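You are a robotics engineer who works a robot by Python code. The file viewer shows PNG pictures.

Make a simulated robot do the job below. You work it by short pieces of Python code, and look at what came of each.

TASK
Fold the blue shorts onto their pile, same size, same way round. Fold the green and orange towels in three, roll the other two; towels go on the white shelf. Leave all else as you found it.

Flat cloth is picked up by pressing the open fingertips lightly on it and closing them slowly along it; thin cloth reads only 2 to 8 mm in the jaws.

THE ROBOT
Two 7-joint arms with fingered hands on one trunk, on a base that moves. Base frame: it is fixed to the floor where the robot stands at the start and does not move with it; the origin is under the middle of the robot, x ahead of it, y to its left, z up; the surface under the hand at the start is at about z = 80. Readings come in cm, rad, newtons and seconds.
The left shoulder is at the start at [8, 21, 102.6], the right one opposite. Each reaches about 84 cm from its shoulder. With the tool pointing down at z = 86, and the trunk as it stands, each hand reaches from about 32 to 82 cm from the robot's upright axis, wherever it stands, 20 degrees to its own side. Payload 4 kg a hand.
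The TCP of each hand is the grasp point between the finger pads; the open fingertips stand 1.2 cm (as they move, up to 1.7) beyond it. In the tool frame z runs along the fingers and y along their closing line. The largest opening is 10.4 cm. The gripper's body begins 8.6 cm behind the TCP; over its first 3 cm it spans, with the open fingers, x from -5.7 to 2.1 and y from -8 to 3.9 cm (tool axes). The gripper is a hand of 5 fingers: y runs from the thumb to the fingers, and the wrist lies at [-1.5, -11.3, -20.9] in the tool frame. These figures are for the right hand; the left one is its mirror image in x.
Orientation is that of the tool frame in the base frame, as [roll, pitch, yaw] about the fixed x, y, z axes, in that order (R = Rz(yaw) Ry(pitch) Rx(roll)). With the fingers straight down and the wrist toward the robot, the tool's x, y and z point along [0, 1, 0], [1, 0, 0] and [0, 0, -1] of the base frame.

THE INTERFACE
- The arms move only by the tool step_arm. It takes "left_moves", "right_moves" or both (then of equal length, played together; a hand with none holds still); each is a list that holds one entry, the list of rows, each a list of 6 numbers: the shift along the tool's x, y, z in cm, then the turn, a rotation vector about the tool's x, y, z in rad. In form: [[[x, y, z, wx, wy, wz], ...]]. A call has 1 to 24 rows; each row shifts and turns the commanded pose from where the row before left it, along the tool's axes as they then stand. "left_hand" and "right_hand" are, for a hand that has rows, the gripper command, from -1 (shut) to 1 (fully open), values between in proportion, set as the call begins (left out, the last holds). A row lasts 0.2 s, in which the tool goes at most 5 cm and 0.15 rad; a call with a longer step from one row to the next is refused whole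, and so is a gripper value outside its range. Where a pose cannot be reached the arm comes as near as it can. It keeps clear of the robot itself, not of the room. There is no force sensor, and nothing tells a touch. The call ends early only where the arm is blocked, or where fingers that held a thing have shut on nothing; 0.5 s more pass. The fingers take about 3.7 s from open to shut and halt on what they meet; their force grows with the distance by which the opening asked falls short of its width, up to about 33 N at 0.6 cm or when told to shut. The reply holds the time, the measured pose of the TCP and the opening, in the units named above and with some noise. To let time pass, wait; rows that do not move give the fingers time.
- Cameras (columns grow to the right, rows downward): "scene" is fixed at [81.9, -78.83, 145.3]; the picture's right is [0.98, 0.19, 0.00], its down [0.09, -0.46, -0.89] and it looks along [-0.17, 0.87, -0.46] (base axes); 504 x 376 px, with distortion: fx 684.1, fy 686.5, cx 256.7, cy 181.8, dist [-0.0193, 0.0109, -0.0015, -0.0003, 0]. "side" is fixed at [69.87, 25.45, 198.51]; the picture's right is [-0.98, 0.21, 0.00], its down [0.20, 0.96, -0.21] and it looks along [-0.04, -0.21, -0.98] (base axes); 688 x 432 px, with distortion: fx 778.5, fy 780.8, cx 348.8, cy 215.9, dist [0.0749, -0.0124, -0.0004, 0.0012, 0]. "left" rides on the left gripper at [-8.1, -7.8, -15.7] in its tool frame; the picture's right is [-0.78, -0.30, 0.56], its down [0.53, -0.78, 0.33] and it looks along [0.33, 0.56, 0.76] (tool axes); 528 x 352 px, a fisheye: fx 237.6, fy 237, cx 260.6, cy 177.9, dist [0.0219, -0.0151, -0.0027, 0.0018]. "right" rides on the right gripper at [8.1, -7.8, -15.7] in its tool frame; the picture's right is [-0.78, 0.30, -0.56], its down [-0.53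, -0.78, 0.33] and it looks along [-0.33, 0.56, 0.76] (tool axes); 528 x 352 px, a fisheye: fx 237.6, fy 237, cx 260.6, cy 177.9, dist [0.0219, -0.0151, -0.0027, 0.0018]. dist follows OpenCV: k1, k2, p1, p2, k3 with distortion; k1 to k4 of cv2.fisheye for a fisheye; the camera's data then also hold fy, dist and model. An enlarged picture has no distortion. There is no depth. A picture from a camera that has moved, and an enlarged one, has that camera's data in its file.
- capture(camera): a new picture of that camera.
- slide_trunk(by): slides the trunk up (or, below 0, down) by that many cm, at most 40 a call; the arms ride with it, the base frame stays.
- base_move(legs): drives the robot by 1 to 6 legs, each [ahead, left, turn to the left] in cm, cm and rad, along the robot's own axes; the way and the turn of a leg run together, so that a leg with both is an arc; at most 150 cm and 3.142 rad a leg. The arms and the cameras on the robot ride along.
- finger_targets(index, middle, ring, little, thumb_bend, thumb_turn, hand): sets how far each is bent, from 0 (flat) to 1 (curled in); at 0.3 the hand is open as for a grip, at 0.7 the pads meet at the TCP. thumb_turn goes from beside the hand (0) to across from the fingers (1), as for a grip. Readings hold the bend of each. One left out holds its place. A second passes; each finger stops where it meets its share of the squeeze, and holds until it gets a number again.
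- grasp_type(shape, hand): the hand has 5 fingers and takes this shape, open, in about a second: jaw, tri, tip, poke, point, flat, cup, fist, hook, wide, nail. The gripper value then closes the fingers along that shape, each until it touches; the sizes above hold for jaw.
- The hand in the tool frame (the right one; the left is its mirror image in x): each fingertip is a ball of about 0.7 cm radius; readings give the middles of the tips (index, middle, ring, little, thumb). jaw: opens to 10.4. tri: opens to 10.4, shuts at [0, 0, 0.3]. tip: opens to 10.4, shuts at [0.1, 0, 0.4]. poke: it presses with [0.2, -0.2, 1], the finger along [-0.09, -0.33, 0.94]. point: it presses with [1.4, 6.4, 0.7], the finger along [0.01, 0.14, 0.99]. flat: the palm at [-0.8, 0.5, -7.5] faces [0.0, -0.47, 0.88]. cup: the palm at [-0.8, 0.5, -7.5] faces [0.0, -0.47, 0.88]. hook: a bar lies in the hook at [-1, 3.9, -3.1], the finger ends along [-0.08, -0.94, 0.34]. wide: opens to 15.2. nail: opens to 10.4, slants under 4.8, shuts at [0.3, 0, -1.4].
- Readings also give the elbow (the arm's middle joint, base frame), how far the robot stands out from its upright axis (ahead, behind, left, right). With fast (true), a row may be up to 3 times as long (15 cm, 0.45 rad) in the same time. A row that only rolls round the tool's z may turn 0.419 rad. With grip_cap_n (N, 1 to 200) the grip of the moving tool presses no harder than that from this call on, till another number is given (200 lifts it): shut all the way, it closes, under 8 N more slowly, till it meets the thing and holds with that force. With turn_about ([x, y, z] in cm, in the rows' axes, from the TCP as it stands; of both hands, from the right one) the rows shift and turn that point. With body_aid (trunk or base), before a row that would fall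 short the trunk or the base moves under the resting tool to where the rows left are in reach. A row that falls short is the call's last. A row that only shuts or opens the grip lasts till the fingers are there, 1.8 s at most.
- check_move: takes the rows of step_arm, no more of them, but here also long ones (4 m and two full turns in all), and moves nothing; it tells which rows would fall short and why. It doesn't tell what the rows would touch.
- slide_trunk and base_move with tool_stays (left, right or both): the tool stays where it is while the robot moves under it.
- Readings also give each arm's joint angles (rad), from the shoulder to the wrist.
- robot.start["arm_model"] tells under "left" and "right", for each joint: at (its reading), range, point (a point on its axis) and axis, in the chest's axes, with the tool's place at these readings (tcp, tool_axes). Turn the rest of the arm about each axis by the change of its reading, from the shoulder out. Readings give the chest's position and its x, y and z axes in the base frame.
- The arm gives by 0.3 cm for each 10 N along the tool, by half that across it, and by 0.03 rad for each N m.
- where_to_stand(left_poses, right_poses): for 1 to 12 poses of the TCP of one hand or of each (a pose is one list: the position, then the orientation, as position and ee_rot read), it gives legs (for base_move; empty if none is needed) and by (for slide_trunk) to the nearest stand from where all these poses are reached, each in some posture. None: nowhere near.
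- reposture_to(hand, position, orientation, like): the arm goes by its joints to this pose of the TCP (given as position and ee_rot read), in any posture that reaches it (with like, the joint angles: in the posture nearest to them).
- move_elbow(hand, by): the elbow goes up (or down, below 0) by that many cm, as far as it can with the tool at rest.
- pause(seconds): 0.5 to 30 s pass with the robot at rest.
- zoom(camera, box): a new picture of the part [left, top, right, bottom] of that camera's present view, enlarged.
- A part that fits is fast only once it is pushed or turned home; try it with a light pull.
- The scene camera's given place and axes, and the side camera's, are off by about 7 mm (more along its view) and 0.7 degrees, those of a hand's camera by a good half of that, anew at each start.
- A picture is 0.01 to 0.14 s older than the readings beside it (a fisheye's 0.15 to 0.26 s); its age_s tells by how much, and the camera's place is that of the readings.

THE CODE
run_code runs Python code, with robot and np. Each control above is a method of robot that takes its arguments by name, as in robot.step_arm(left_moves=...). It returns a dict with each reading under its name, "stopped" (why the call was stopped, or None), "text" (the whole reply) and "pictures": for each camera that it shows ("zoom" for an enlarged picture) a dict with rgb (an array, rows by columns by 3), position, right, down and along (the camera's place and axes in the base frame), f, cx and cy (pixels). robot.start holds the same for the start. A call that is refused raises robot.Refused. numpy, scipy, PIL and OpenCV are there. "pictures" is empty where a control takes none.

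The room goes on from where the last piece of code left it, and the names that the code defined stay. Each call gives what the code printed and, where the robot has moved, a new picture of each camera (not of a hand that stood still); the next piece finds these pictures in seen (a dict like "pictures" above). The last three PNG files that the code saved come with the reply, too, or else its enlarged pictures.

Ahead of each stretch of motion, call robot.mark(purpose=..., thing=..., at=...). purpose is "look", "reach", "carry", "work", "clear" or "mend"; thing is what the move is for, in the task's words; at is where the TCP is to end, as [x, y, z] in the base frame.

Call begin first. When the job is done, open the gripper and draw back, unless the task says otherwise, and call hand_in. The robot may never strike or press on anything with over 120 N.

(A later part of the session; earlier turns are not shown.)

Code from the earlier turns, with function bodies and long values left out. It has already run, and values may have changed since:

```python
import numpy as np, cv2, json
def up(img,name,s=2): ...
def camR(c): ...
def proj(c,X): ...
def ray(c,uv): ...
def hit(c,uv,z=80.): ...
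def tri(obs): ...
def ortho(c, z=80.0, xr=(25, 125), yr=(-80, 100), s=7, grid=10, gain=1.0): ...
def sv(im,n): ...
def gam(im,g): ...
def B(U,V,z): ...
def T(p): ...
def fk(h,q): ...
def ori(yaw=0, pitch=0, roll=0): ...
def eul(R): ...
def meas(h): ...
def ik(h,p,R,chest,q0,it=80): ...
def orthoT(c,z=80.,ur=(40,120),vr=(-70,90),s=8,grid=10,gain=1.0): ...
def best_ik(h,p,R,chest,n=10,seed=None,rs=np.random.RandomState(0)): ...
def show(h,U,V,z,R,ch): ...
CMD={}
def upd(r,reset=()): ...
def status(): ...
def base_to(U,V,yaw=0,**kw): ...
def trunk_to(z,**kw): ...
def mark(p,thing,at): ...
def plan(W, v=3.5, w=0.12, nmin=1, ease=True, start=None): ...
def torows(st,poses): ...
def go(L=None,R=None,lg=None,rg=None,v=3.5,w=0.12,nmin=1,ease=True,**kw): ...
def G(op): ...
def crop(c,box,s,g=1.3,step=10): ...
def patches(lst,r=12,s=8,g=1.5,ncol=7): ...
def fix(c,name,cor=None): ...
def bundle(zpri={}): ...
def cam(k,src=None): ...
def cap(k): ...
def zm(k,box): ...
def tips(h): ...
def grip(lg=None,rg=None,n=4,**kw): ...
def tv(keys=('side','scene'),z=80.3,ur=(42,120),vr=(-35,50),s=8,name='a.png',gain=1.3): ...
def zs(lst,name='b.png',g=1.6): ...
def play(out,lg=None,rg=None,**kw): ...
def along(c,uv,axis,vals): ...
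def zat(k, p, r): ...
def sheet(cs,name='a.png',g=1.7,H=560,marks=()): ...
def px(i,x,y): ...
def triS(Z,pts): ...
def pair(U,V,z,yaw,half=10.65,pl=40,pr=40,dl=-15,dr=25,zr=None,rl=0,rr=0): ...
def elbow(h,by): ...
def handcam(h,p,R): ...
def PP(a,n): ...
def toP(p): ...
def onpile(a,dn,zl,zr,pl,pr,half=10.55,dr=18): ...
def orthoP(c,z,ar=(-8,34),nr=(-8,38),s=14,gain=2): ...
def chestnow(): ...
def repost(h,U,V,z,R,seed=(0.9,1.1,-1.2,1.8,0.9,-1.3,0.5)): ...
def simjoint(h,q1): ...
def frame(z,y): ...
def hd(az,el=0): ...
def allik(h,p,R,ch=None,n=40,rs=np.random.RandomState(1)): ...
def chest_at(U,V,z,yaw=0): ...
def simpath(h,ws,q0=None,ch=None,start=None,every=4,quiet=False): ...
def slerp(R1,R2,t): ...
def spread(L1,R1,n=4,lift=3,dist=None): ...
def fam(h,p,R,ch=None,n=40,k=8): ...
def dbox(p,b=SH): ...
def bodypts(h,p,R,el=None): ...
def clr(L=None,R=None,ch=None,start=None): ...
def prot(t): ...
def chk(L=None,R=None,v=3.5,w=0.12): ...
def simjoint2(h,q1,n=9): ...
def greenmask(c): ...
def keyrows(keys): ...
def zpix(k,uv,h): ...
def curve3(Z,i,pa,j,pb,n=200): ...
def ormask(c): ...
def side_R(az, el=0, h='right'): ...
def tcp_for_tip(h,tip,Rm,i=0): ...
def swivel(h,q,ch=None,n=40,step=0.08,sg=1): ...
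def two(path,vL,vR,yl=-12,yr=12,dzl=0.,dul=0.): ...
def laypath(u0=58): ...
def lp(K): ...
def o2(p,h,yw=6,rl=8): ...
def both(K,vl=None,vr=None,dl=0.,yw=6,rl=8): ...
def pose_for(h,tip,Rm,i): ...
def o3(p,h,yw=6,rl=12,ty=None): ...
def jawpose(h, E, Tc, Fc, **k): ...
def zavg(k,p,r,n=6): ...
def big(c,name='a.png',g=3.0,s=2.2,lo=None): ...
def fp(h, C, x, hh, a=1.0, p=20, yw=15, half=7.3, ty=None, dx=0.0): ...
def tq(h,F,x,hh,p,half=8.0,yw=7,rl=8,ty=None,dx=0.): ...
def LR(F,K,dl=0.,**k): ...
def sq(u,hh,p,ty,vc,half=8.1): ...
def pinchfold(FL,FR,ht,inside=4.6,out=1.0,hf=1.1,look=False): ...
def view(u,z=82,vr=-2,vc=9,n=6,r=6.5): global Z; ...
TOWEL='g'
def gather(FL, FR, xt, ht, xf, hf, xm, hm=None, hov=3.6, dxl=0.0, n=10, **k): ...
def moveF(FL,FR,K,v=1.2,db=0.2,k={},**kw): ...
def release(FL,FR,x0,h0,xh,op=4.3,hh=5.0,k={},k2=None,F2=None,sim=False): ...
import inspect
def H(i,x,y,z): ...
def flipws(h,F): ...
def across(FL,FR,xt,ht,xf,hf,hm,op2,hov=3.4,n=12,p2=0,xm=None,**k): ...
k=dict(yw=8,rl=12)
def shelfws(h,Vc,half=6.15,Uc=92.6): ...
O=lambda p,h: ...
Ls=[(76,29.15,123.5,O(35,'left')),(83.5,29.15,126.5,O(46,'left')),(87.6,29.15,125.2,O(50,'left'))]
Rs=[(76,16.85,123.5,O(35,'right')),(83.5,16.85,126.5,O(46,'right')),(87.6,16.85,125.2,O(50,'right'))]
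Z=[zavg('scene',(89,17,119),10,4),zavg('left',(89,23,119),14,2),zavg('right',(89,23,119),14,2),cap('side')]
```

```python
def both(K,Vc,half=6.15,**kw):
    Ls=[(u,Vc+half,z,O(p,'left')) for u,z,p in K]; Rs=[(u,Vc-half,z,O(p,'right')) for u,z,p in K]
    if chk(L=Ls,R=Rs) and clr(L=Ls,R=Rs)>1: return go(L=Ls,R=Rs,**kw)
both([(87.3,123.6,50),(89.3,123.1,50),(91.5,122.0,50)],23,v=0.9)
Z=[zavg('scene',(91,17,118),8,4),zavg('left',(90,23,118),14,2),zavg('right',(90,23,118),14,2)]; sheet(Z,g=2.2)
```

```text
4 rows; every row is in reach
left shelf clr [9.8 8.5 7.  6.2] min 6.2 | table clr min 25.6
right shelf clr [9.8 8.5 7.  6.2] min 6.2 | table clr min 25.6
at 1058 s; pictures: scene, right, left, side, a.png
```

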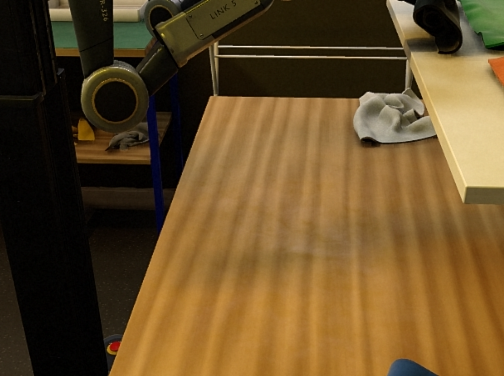

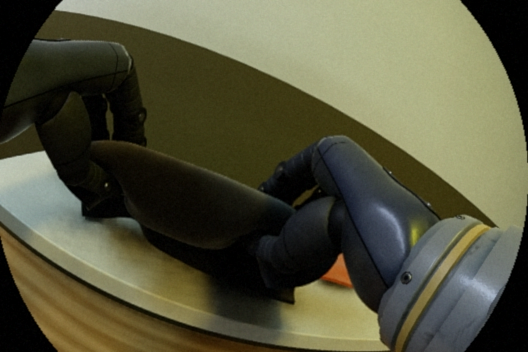

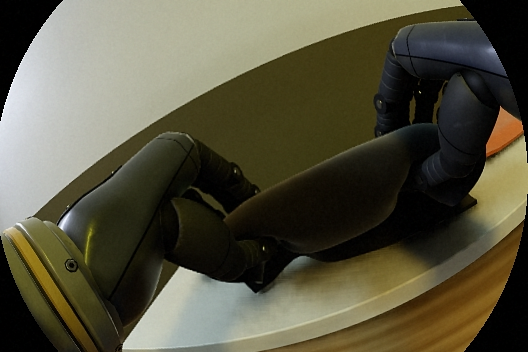

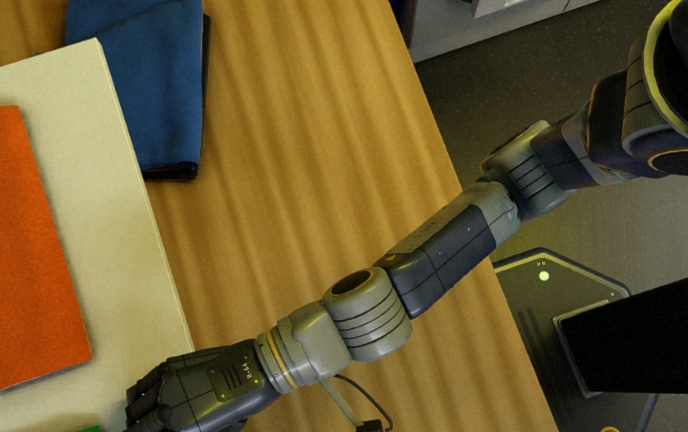

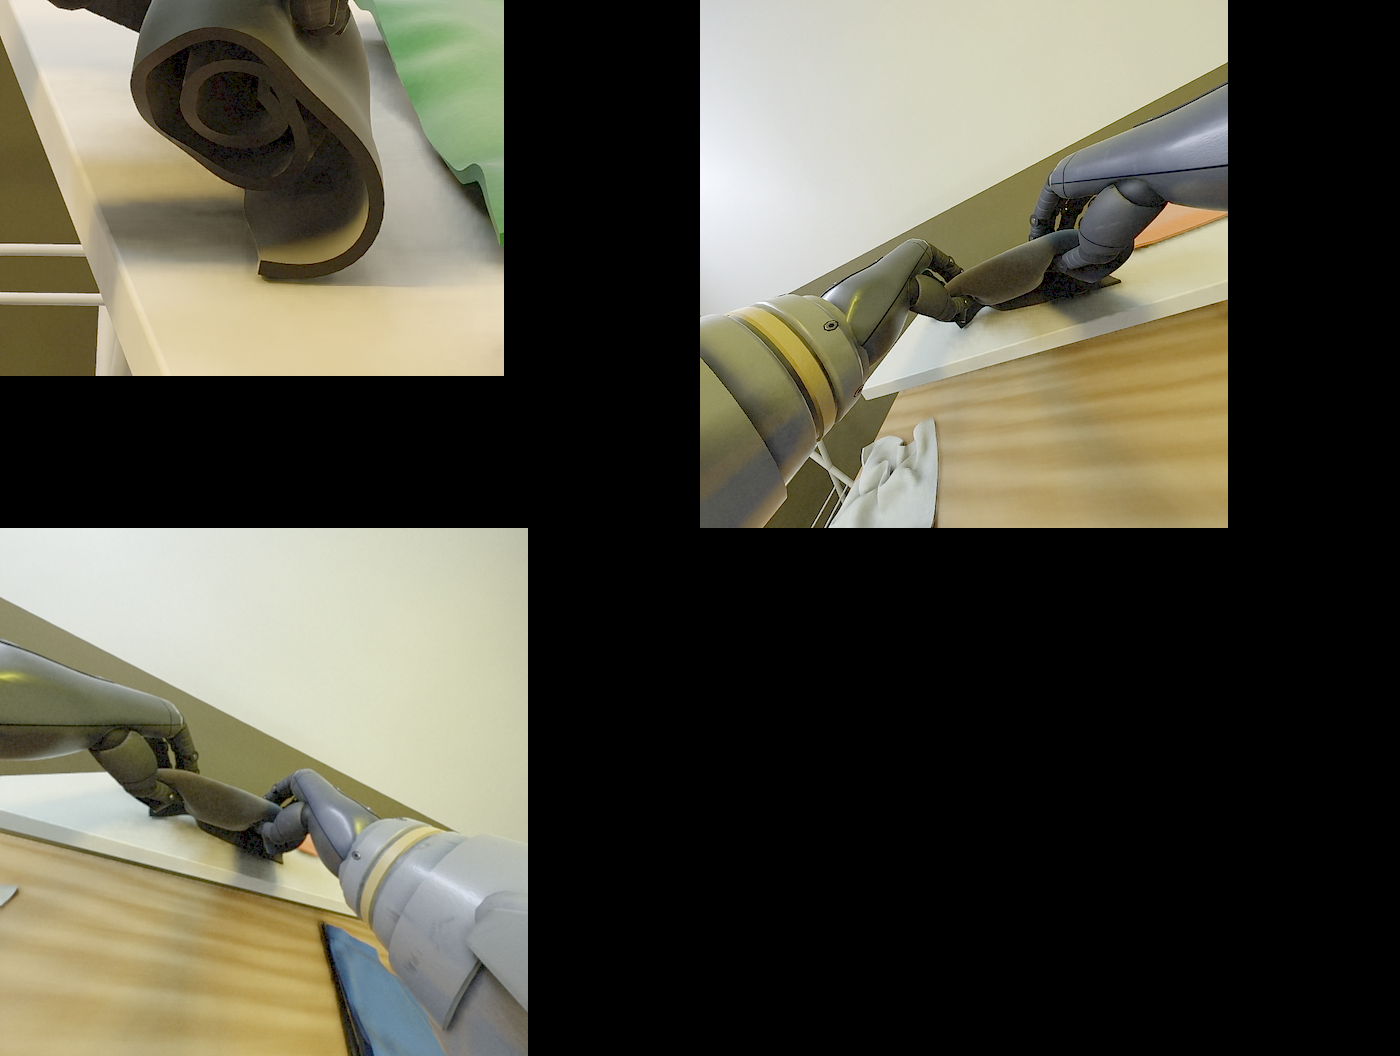

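```python
both([(92.9,120.7,50),(93.6,119.4,50),(93.5,118.4,50)],23,v=0.9)
status()
Z=[zavg('scene',(92,17,117.5),8,4),zavg('left',(91,23,117),11,2),zavg('right',(91,23,117),11,2)]; sheet(Z,g=2.5)
```

```text
3 rows; every row is in reach
left shelf clr [5.  3.7 2.2] min 2.2 | table clr min 25.9
right shelf clr [5.  3.7 2.2] min 2.2 | table clr min 26.1
t=1060.0 base U,V=31.4,25.5 yaw 0.2 chest z 140.9
left T [ 93.37  28.88 118.45] cmd-err [-0.13 -0.27  0.05] rot err 0.008 open 0.84 q [-0.35  0.25 -0.02  1.64 -0.53 -0.43  0.71] elbow [ 44.  45. 111.]
right T [ 93.42  16.6  118.45] cmd-err [-0.08 -0.25  0.05] rot err 0.003 open 1.23 q [ 0.44  0.26 -0.76  1.71 -0.35 -0.42  0.72] elbow [ 44.   1. 112.]
at 1060 s; pictures: scene, right, left, side, a.png
```

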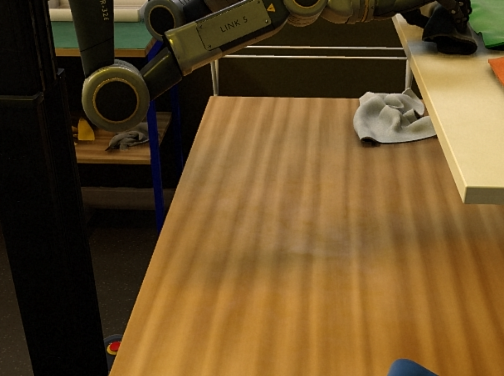

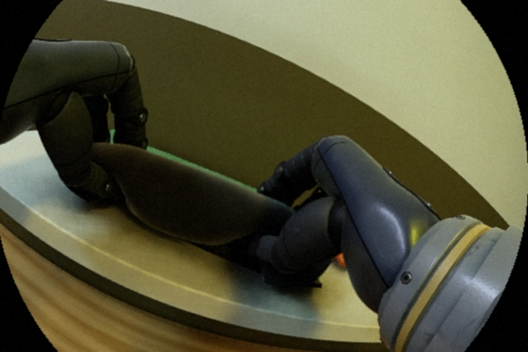

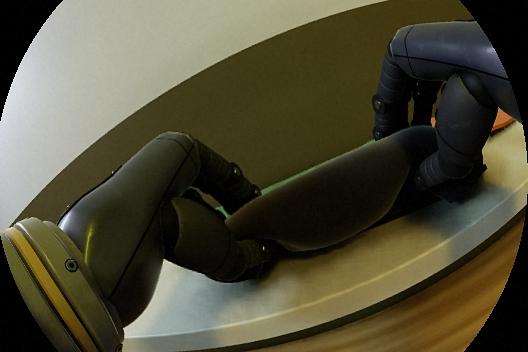

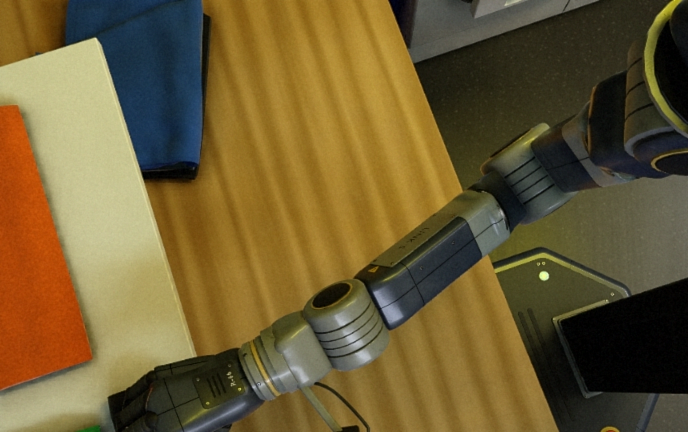

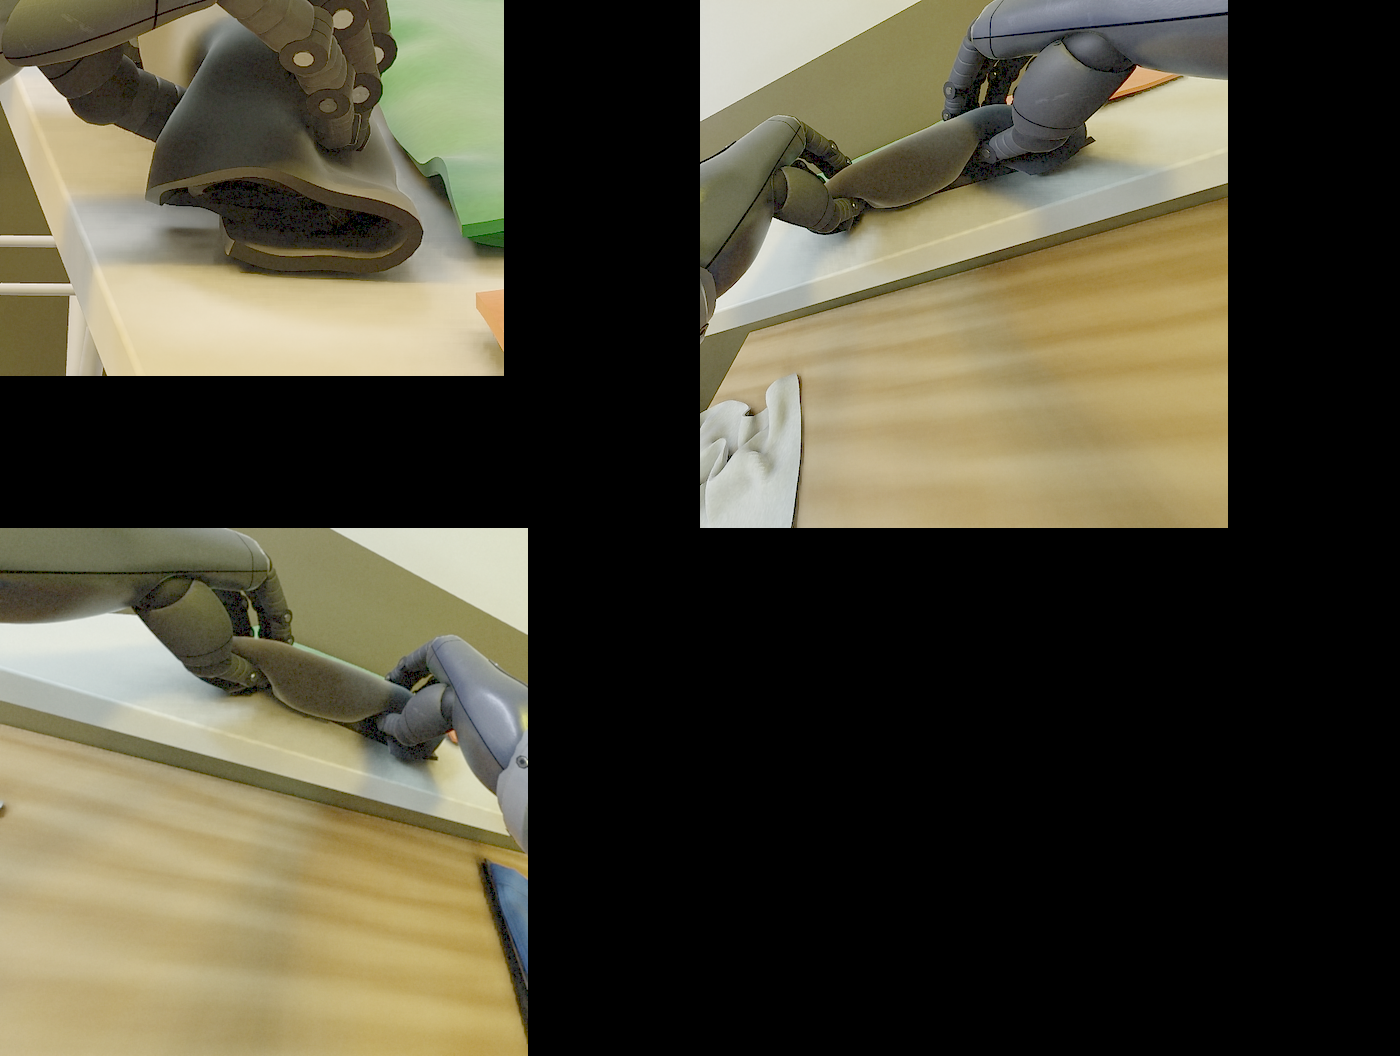

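```python
TY=0
def shelfrel(Vc,U0,z0,half=6.15,op=6.4):
    st=[((U0-2.9,z0-1.15),(U0+1.1,z0+2.2)),((U0-5.8,z0-0.6),(U0+0.9,z0+3.5))]
    Ls=[jawpose('left',(0,Vc+half),(a[0],a[1]-80),(b[0],b[1]-80),**k)[0] for a,b in st]
    Rs=[jawpose('right',(0,Vc-half),(a[0],a[1]-80),(b[0],b[1]-80),**k)[0] for a,b in st]
    L2=[(U0-6,Vc+half+0.5,z0+5.5,O(26,'left')),(U0-14,Vc+half+2,z0+7,O(20,'left'))]
    R2=[(U0-6,Vc-half-0.5,z0+5.5,O(26,'right')),(U0-14,Vc-half-2,z0+7,O(20,'right'))]
    if chk(L=Ls+L2,R=Rs+R2) and clr(L=Ls+L2,R=Rs+R2)>1:
        mark('clear','dark grey towel' if TOWEL=='g' else 'white towel',R2[-1][:3])
        go(L=Ls,R=Rs,nmin=10,ease=False,lg=G(op),rg=G(op))
        go(L=L2,R=R2,v=2.2)
shelfrel(23,93.5,118.4)
status()
Z=[zavg('scene',(92,17,117.5),8,8),zavg('left',(91,23,117),14,2),zavg('right',(91,23,117),14,2),zat('side',(92,12,117),10)]; sheet(Z,g=2.8)
```

```text
9 rows; every row is in reach
left shelf clr [ 2.7  3.7  5.   6.6  9.9 12.2 12.9 13.6 14. ] min 2.7 | table clr min 26.0
right shelf clr [ 2.7  3.7  5.   6.6  9.9 12.2 12.9 13.6 14. ] min 2.7 | table clr min 26.3
t=1065.1 base U,V=31.4,25.5 yaw 0.2 chest z 140.9
left T [ 79.36  30.91 125.4 ] cmd-err [-0.14 -0.24  0.  ] rot err 0.005 open 6.3 q [-0.28  0.47 -0.1   2.18 -0.05 -1.63  0.32] elbow [ 51.  44. 113.]
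right T [ 79.33  14.67 125.42] cmd-err [-0.17 -0.18  0.02] rot err 0.001 open 6.41 q [ 0.57  0.59 -0.79  2.23  0.32 -1.58  0.54] elbow [ 52.  -5. 115.]
at 1065 s; pictures: scene, right, left, side, a.png
```

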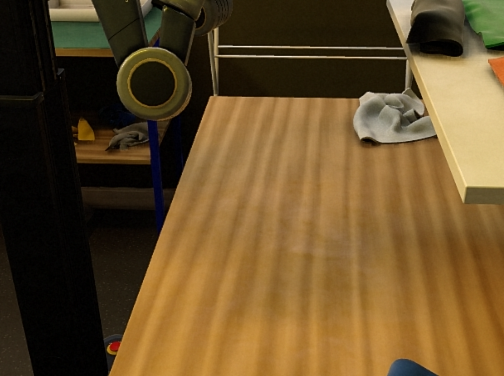

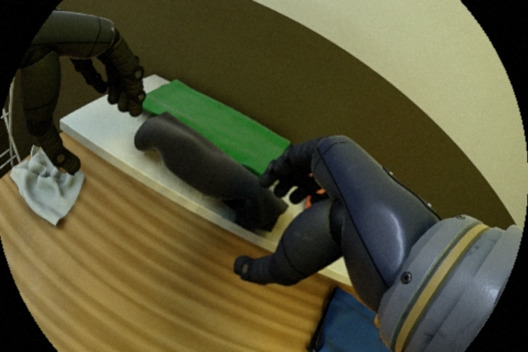

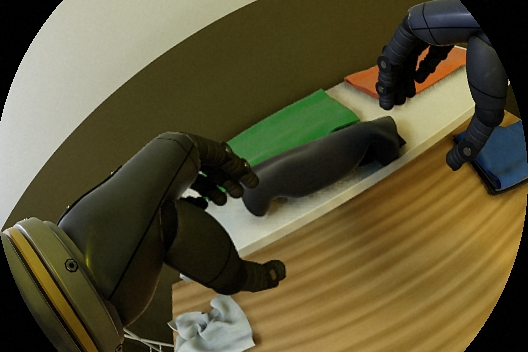

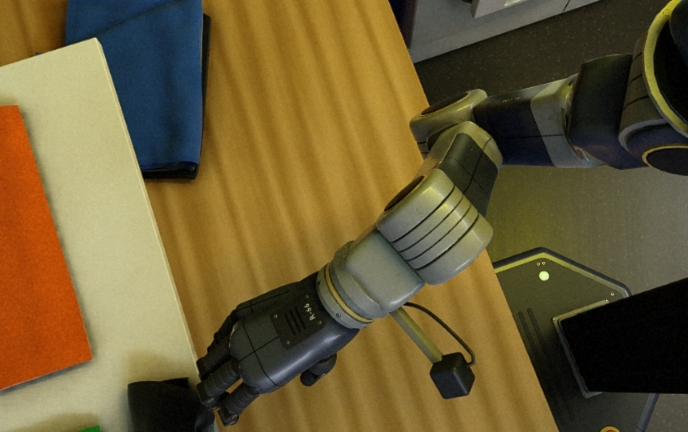

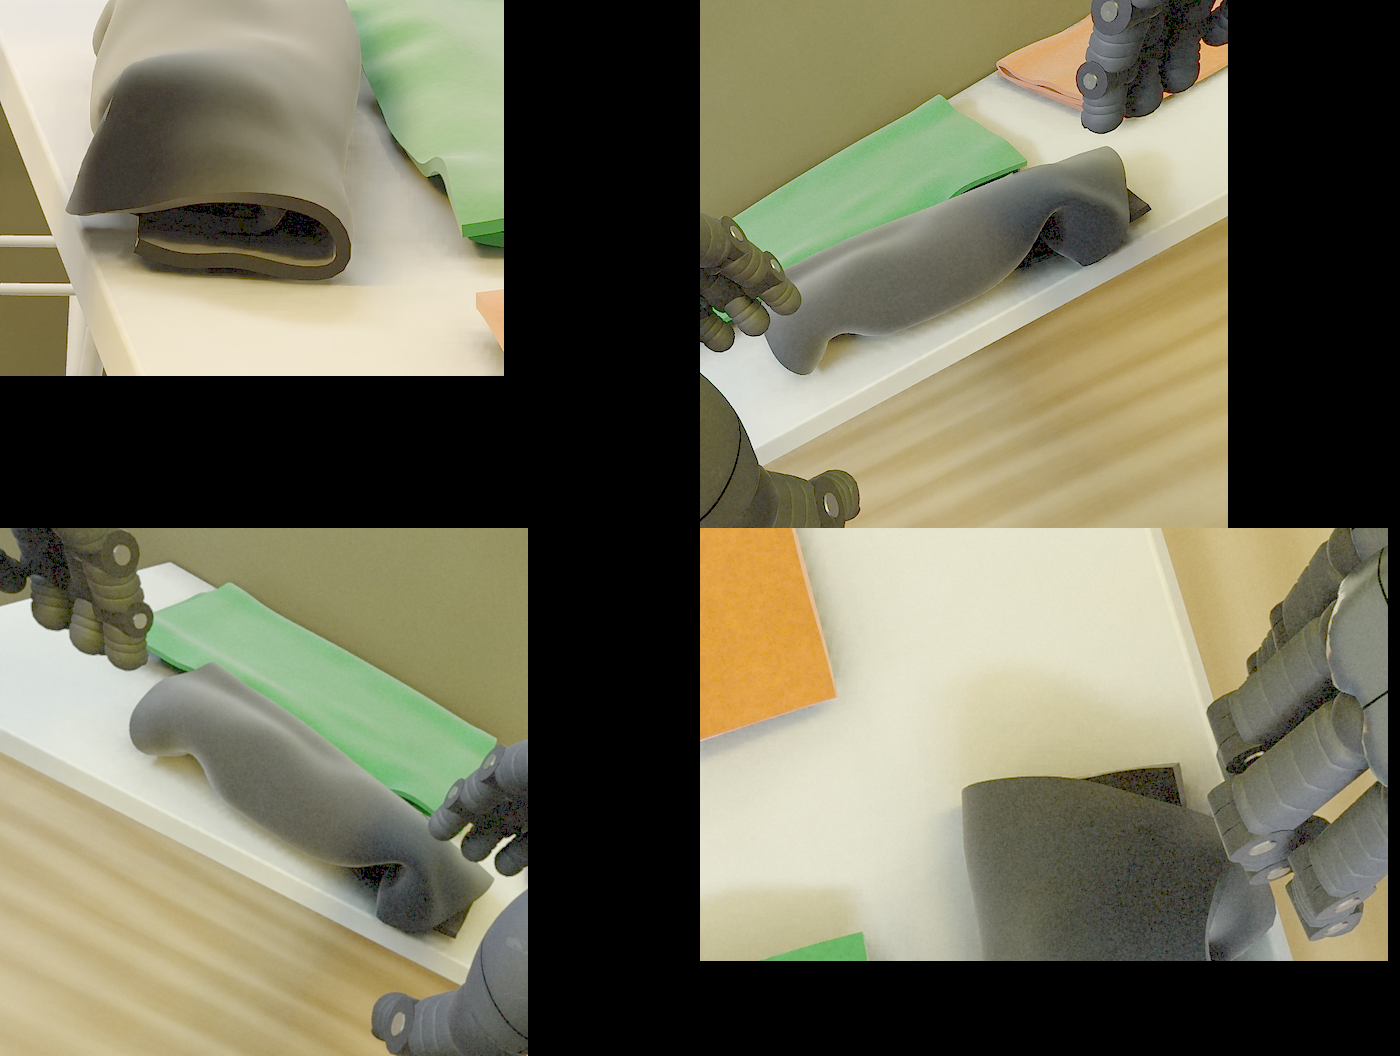

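```python
tv(('side','left','right','scene'),z=116.6,ur=(80,104),vr=(4,42),s=16,gain=1.8,name='b.png')
for i,uv in [(0,(68,212)),(0,(350,240)),(0,(137,250))]: print(H(i,*uv,116.0))
print(triS(Z,{1:(1088,266),2:(410,932),3:(1272,925)}))
print(triS(Z,{1:(1151,207),2:(456,936),3:(1180,764),0:(137,250)}))
c=zavg('left',(91,17,117),7,6); c2=zavg('right',(91,27,117),9,6); sheet([c,c2],'c.png',g=3)
```

```text
[ 86.1  13.3 116. ]
[ 94.  11. 116.]
[ 87.7   9.6 116. ]
(array([ 86.6,  14.6, 115.5]), [0.42, 1.35, 0.98])
(array([ 87.8,  10.3, 115.9]), [0.25, 0.11, 0.15, 0.08])
at 1065 s; pictures: b.png, c.png
```

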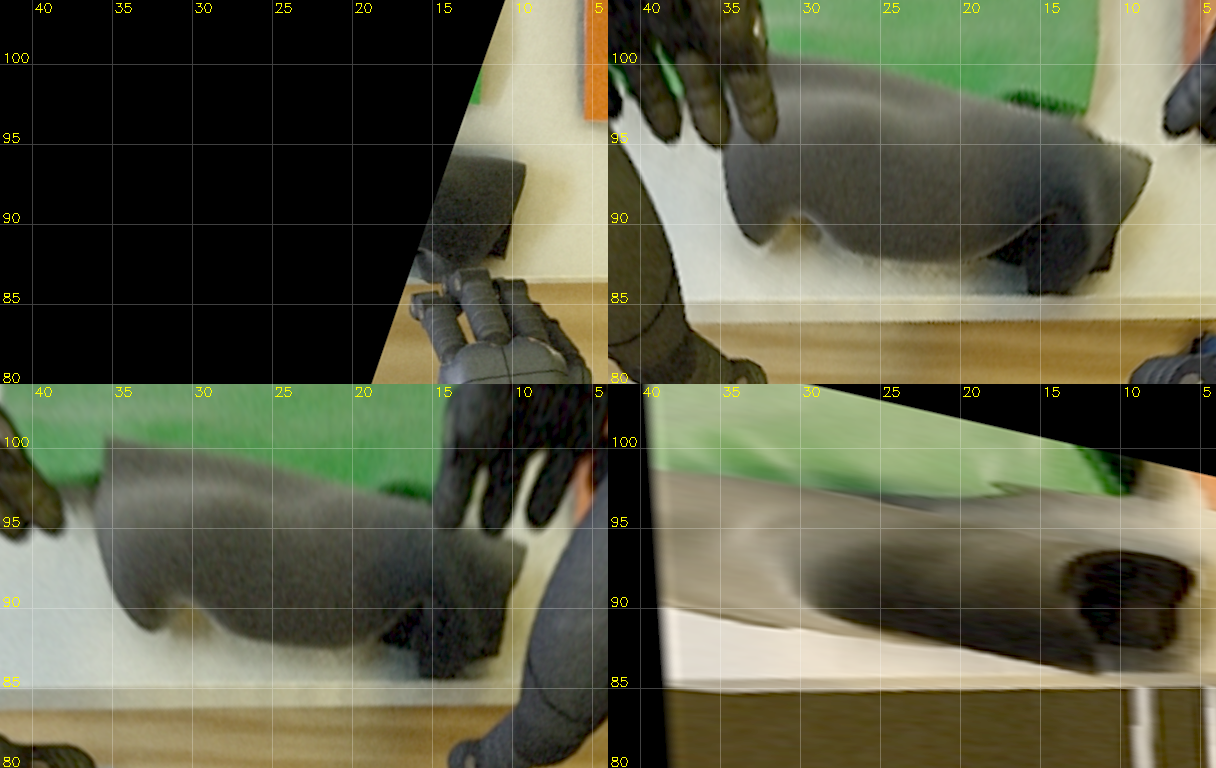

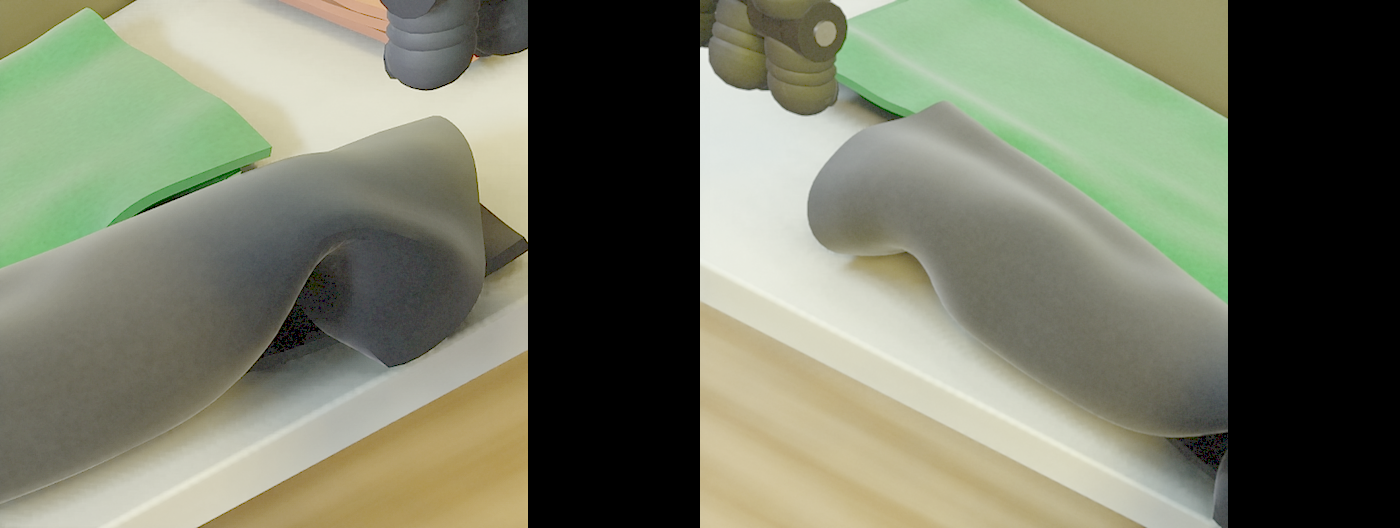

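```python
Rm=o3(36,'right',yw=4,rl=6,ty=0)
ws=[pose_for('right',t,Rm,4) for t in [(82.3,16.4,118.2),(84.9,15.9,116.4),(88.5,13.4,116.3)]]
print([np.round(w[:3],1) for w in ws])
back=[pose_for('right',t,Rm,4) for t in [(85.5,13.2,117.2)]]+[(80,12,125.5,o3(22,'right',ty=0,**k))]
if chk(R=ws+back) and clr(R=ws+back)>1:
    mark('mend','dark grey towel',ws[-1][:3])
    go(R=ws,v=1.2); print(tips('right'))
    mark('clear','dark grey towel',back[-1][:3])
    go(R=back,v=2.0)
Z=[zavg('scene',(92,17,117.5),8,8),zavg('left',(91,23,117),14,2),zavg('right',(91,23,117),14,2),zat('side',(92,12,117),10)]; sheet(Z,g=2.8)
```

```text
[array([ 85.3,  16.3, 120.8]), array([ 87.9,  15.8, 119. ]), array([ 91.5,  13.3, 118.9])]
11 rows; every row is in reach
right shelf clr [13.4 12.1 10.4  8.4  5.8  4.5  6.7  9.4 11.1 12.9 14.1] min 4.5 | table clr min 26.4
[[ 94.73  13.72 120.94]
 [ 94.91  12.   120.72]
 [ 94.8   10.33 121.08]
 [ 94.42   8.71 121.9 ]
 [ 88.36  13.21 116.38]]
at 1071 s; pictures: scene, right, side, a.png
```

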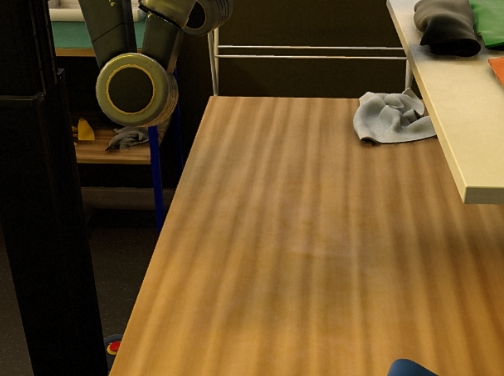

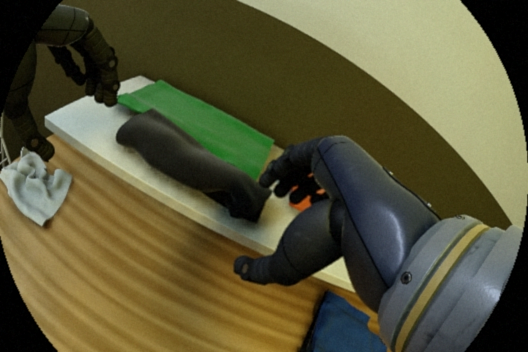

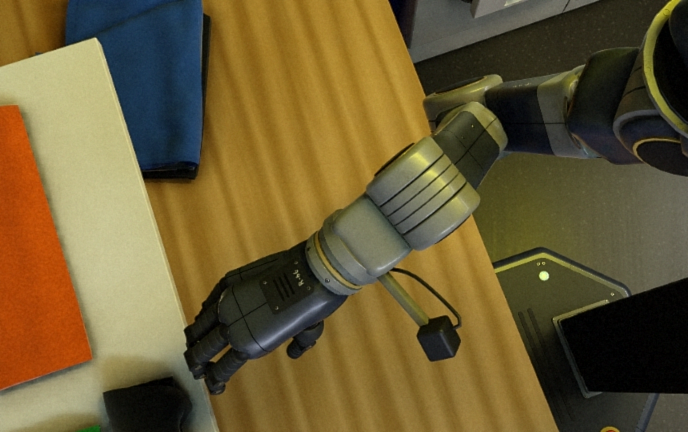

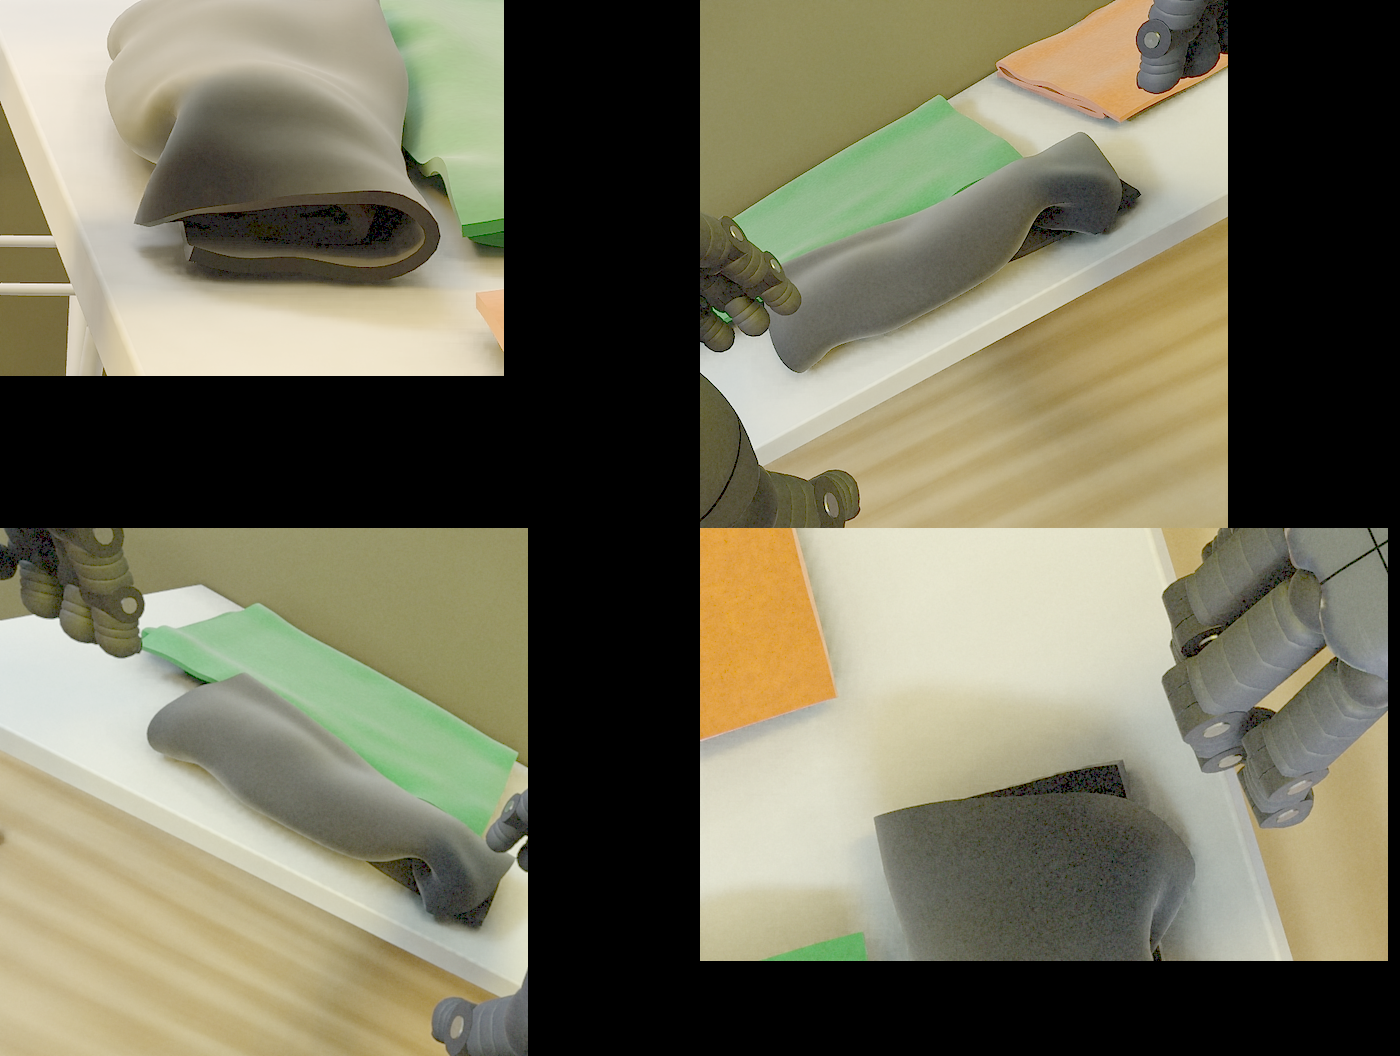

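```python
def tang(c,uv):
    # ray in the U-z plane: point and direction
    a=T(c['position']); b=T(hit(c,uv,116.0)); return a,b
for i,uv in [(1,(930,208)),(1,(975,290)),(1,(860,232)),(1,(900,327)),(1,(1010,168)),(2,(330,748)),(2,(280,825))]:
    a,b=tang(Z[i],px(i,*uv)); print(i,uv,'cam',a.round(1),'hit116',b.round(1),'slope dU/dz %.2f'%((b[0]-a[0])/(a[2]-b[2])))
for uv in [(105,80),(408,90),(380,5),(107,35),(440,235),(135,222)]: print(uv,H(0,*uv,117.0),H(0,*uv,116.2))
for uv in [(875,818),(910,958),(1195,865),(1150,950)]: print(uv,H(3,*uv,116.5))
```

```text
1 (930, 208) cam [ 66.2  27.1 138.5] hit116 [ 98.7  19.3 116. ] slope dU/dz 1.45
1 (975, 290) cam [ 66.2  27.1 138.5] hit116 [ 88.6  21.  116. ] slope dU/dz 0.99
1 (860, 232) cam [ 66.2  27.1 138.5] hit116 [100.7  24.9 116. ] slope dU/dz 1.53
1 (900, 327) cam [ 66.2  27.1 138.5] hit116 [ 88.8  26.1 116. ] slope dU/dz 1.01
1 (1010, 168) cam [ 66.2  27.1 138.5] hit116 [ 98.1  12.8 116. ] slope dU/dz 1.42
2 (330, 748) cam [ 65.6  15.6 139. ] hit116 [ 98.9  26.1 116. ] slope dU/dz 1.45
2 (280, 825) cam [ 65.6  15.6 139. ] hit116 [ 88.7  24.4 116. ] slope dU/dz 1.00
(105, 80) [ 88.5  25.2 117. ] [ 88.9  28.4 116.2]
(408, 90) [ 98.2  24.5 117. ] [ 98.9  27.7 116.2]
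(380, 5) [ 99.5  36.4 117. ] [100.2  39.8 116.2]
(107, 35) [ 89.2  31.4 117. ] [ 89.7  34.7 116.2]
(440, 235) [ 96.    8.3 117. ] [ 96.6  11.  116.2]
(135, 222) [ 87.5   9.1 117. ] [ 87.9  11.8 116.2]
(875, 818) [ 96.4   9.2 116.5]
(910, 958) [ 96.4  13.2 116.5]
(1195, 865) [ 88.1  13.3 116.5]
(1150, 950) [ 90.   15.2 116.5]
at 1071 s; pictures: none, as the robot has not moved
```

```python
cl=zavg('left',(92.5,23,117),6.5,20); cr=zavg('right',(92.5,23,117),6.5,20)
def hp(c,s1=1.0,s2=7):
    g=c['rgb'].astype(np.float32).mean(2); g=np.log(g+3); return cv2.GaussianBlur(g,(0,0),s1)-cv2.GaussianBlur(g,(0,0),s2)
a,b=hp(cl),hp(cr)
sv(np.clip(128+np.hstack([a,b])*2500,0,255).astype(np.uint8),'a.png')
```

```text
at 1071 s; pictures: a.png
```

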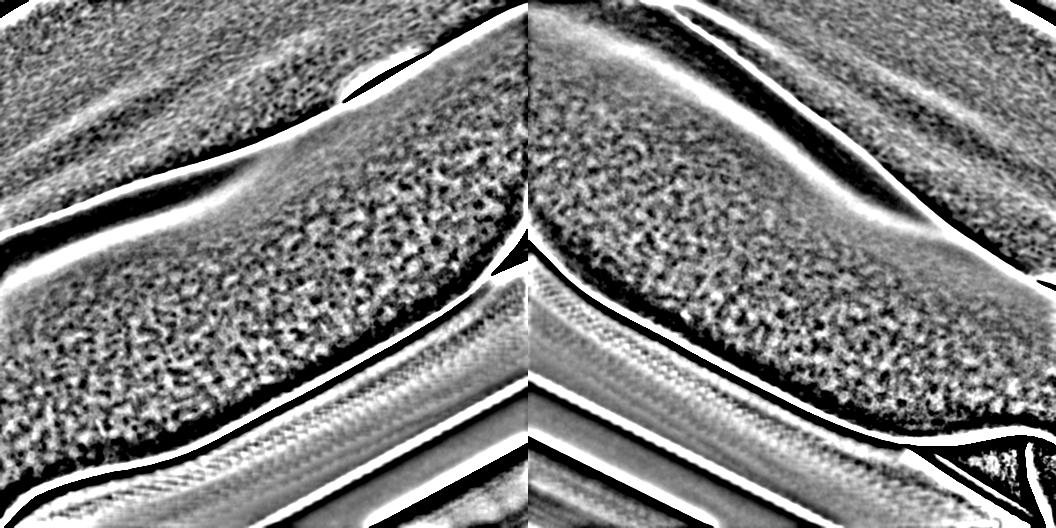

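```python
from scipy.ndimage import map_coordinates, gaussian_filter
import matplotlib
```

```text
Traceback (most recent call last):
  File "code356", line 2, in <module>
    import matplotlib
ModuleNotFoundError: No module named 'matplotlib'
at 1071 s; pictures: none, as the robot has not moved
```

```python
from scipy.ndimage import map_coordinates, gaussian_filter
def section(cl,cr,Vc,ur,zr,hw=1.6,off=(0,0),st=0.06,a=None,b=None):
    a=np.clip(hp(cl,1.0,4),-.04,.04) if a is None else a; b=np.clip(hp(cr,1.0,4),-.04,.04) if b is None else b
    U,Zz,V=np.meshgrid(np.arange(*ur,st),np.arange(zr[1],zr[0],-st),np.arange(Vc-hw,Vc+hw,0.07))
    P=np.stack([U,V,Zz],-1).reshape(-1,3); O0=B(0,0,0); M=np.array([B(1,0,0)-O0,B(0,1,0)-O0,B(0,0,1)-O0]); X=O0+P@M
    u1=proj(cl,X); u2=proj(cr,X+np.array([off[0],0,off[1]])@M)
    s1=map_coordinates(a,[u1[:,1],u1[:,0]],order=1).reshape(U.shape); s2=map_coordinates(b,[u2[:,1],u2[:,0]],order=1).reshape(U.shape)
    f=lambda x:gaussian_filter(x.mean(2),2.0)
    return f(s1*s2)/np.sqrt(f(s1*s1)*f(s2*s2)+1e-12)
a=np.clip(hp(cl,1.0,4),-.04,.04); b=np.clip(hp(cr,1.0,4),-.04,.04)
best=[]
for d in np.arange(-0.7,0.71,0.07):
    n=section(cl,cr,23,(88.5,93),(116,120.5),off=(d*0.57,d*0.82),st=0.1,a=a,b=b); best.append((np.sort(n.ravel())[-40:].mean().round(2),round(d,2)))
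print(best); d=max(best)[1]
ims=[]
for Vc in (19.5,23,26.5):
    n=section(cl,cr,Vc,(86,100),(114,122),off=(d*0.57,d*0.82),a=a,b=b)
    im=cv2.resize((np.clip(n,0,0.7)/0.7*255).astype(np.uint8),None,fx=3,fy=3); im=cv2.cvtColor(im,cv2.COLOR_GRAY2RGB)
    for u in range(86,100): x=int((u-86)/0.06*3); cv2.line(im,(x,0),(x,im.shape[0]),(80,0,0),1); cv2.putText(im,str(u),(x+2,12),0,0.4,(255,255,0),1)
    for z in range(115,122): y=int((122-z)/0.06*3); cv2.line(im,(0,y),(im.shape[1],y),(80,0,0),1); cv2.putText(im,str(z),(2,y-2),0,0.4,(255,255,0),1)
    ims.append(im)
sv(np.vstack(ims),'a.png')
```

```text
[(np.float32(0.13), np.float64(-0.7)), (np.float32(0.12), np.float64(-0.63)), (np.float32(0.15), np.float64(-0.56)), (np.float32(0.25), np.float64(-0.49)), (np.float32(0.43), np.float64(-0.42)), (np.float32(0.28), np.float64(-0.35)), (np.float32(0.25), np.float64(-0.28)), (np.float32(0.35), np.float64(-0.21)), (np.float32(0.51), np.float64(-0.14)), (np.float32(0.75), np.float64(-0.07)), (np.float32(0.8), np.float64(0.0)), (np.float32(0.83), np.float64(0.07)), (np.float32(0.78), np.float64(0.14)), (np.float32(0.77), np.float64(0.21)), (np.float32(0.68), np.float64(0.28)), (np.float32(0.4), np.float64(0.35)), (np.float32(0.26), np.float64(0.42)), (np.float32(0.2), np.float64(0.49)), (np.float32(0.17), np.float64(0.56)), (np.float32(0.16), np.float64(0.63)), (np.float32(0.16), np.float64(0.7))]
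at 1071 s; pictures: a.png
```

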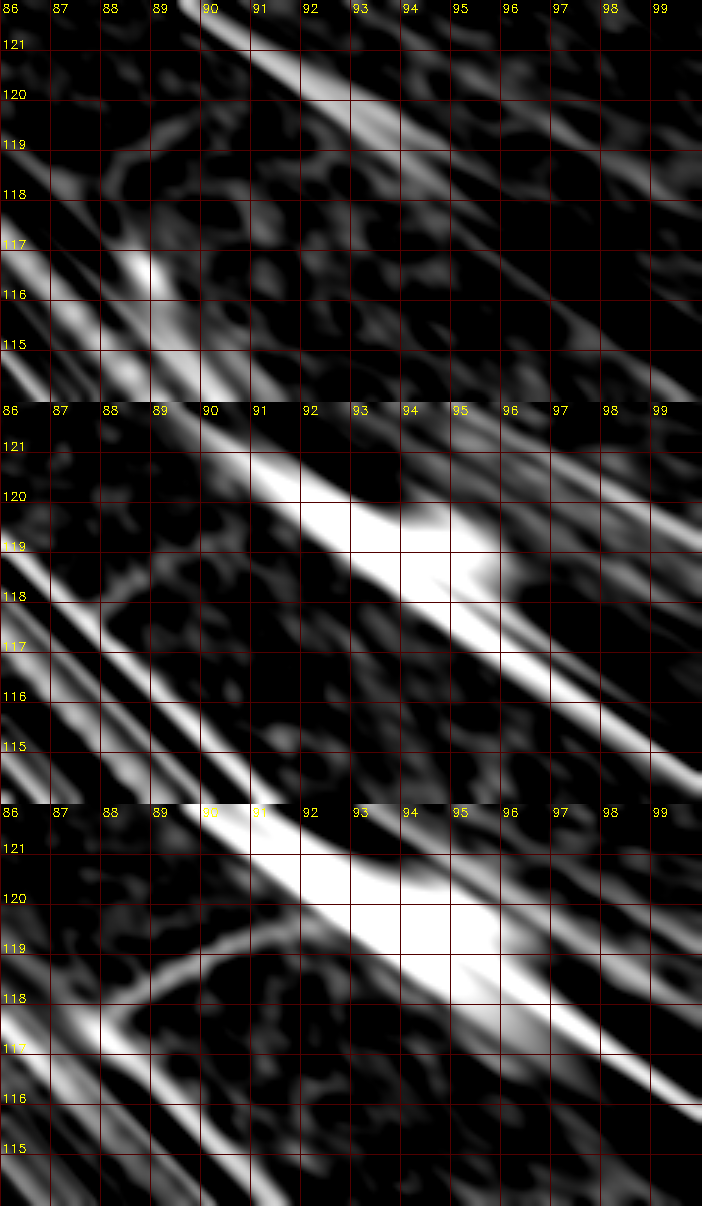

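```python
def secimg(cl,cr,Vs,ur,zr,ds=(-0.14,-0.07,0,0.07,0.14,0.21),name='a.png',hw=1.2,top=0.6):
    a=np.clip(hp(cl,1.0,3),-.02,.02); b=np.clip(hp(cr,1.0,3),-.02,.02); ims=[]
    for Vc in Vs:
        n=np.max([section(cl,cr,Vc,ur,zr,off=(d*0.57,d*0.82),a=a,b=b,hw=hw) for d in ds],0)
        im=cv2.resize((np.clip(n-0.15,0,top)/top*255).astype(np.uint8),None,fx=3,fy=3); im=cv2.cvtColor(im,cv2.COLOR_GRAY2RGB)
        for u in range(int(ur[0]),int(ur[1])): x=int((u-ur[0])/0.06*3); cv2.line(im,(x,0),(x,im.shape[0]),(80,0,0),1); cv2.putText(im,str(u),(x+2,12),0,0.4,(255,255,0),1)
        for z in range(int(zr[0])+1,int(zr[1])): y=int((zr[1]-z)/0.06*3); cv2.line(im,(0,y),(im.shape[1],y),(80,0,0),1); cv2.putText(im,str(z),(2,y-2),0,0.4,(255,255,0),1)
        ims.append(im)
    sv(np.vstack(ims),name)
gl=zavg('left',(104,25,116.5),6.5,10); gr=zavg('right',(104,25,116.5),6.5,10)
secimg(gl,gr,(25,),(98,112),(114,121),name='b.png')
secimg(cl,cr,(20,23.5,27),(86,100),(114,122))
print(triS(Z,{1:(1140,194),2:(480,927)}),triS(Z,{0:(187,258),3:(1122,762)}))
```

```text
(array([ 88.6,  10. , 116.3]), [0.12, 0.12]) (array([ 89.3,   9.9, 115.7]), [0.12, 0.12])
at 1071 s; pictures: b.png, a.png
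```

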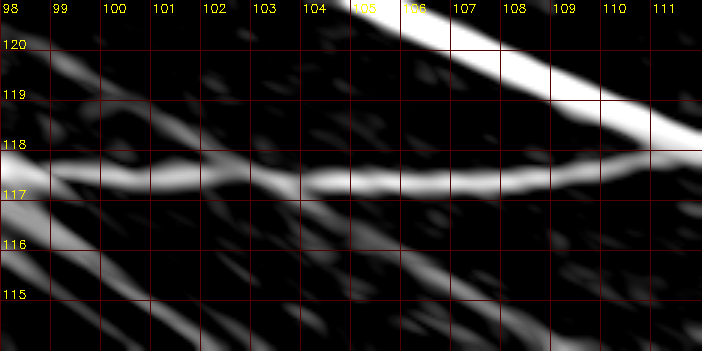

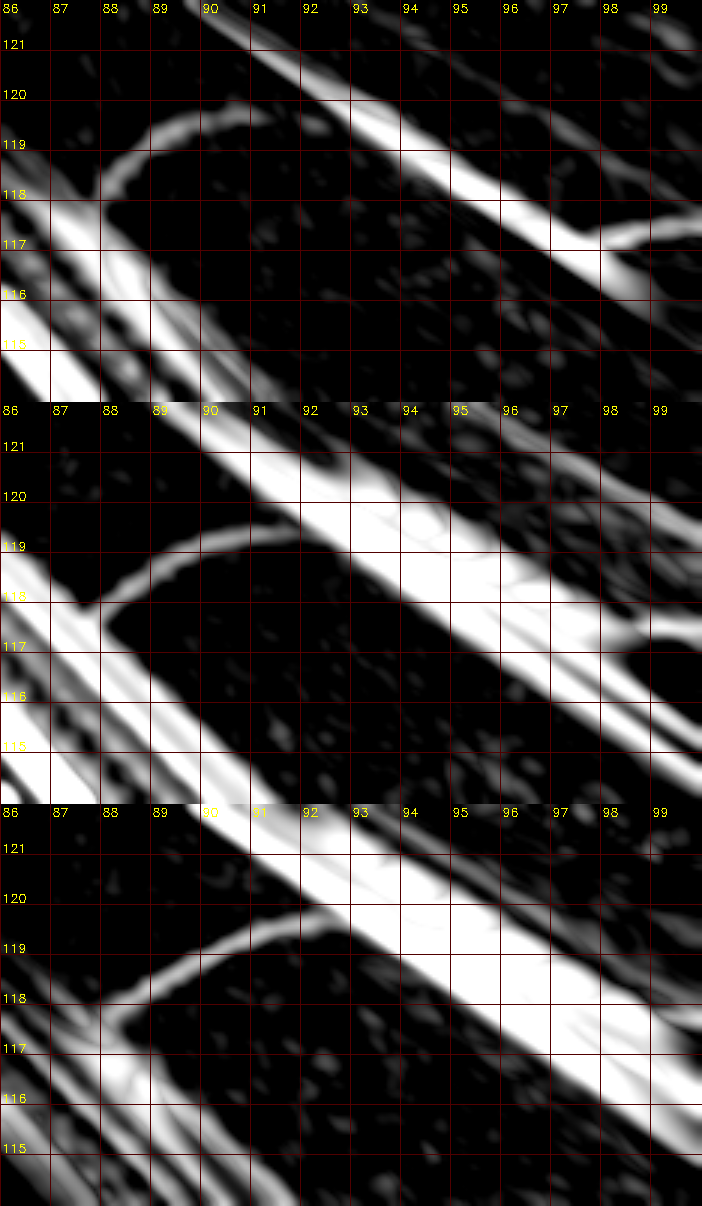

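```python
TY=-2
k=dict(yw=10,rl=13)
FL=(95.7,29.5); FR=(94.8,18.0)
src=inspect.getsource(across).replace("mark('reach'","mark(PURP"); exec(src); PURP='mend'
across(FL,FR,-7.6,37.15,0.0,36.8,37.3,3.0,p2=-2,hov=4.2,n=10,**k)
status(); print(tips('left'),tips('right'))
Z=[zavg('scene',(92,17,117.5),8,6),zavg('left',(91,23,117),12,2),zavg('right',(91,23,117),12,2),zat('side',(92,12,117),10)]; sheet(Z,g=2.8)
```

```text
7 rows; every row is in reach
left shelf clr [13.2 12.4 11.2  9.6  7.7  4.4  3.9] min 3.9 | table clr min 28.8
right shelf clr [13.4 12.5 11.3  9.7  7.7  4.4  3.9] min 3.9 | table clr min 31.1
[[ 95.78  29.56 116.84]
 [ 87.94  30.28 117.42]] [[ 94.8   17.48 117.09]
 [ 86.93  17.37 117.6 ]] 6.3 6.38
open 2.13 1.88
t=1077.3 base U,V=31.4,25.5 yaw 0.2 chest z 141.0
left T [ 91.93  29.27 117.56] cmd-err [ 0.02 -0.36  0.26] rot err 0.007 open 2.13 q [-0.2   0.82 -0.01  1.36  0.2  -1.55  0.13] elbow [ 59.  43. 119.]
right T [ 90.99  18.04 117.73] cmd-err [-0.02 -0.1   0.43] rot err 0.012 open 1.88 q [ 0.35  0.92 -0.76  1.47  0.61 -1.45  0.49] elbow [ 61.  -4. 122.]
[[ 93.39  28.3  117.26]
 [ 93.84  29.84 116.97]
 [ 93.98  31.58 116.85]
 [ 94.22  33.32 117.73]
 [ 90.29  29.43 117.33]] [[ 92.38  18.92 117.51]
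 [ 92.56  17.22 117.12]
 [ 92.65  15.66 117.03]
 [ 92.99  13.75 117.92]
 [ 89.27  17.85 117.48]]
at 1078 s; pictures: scene, right, left, side, a.png
```

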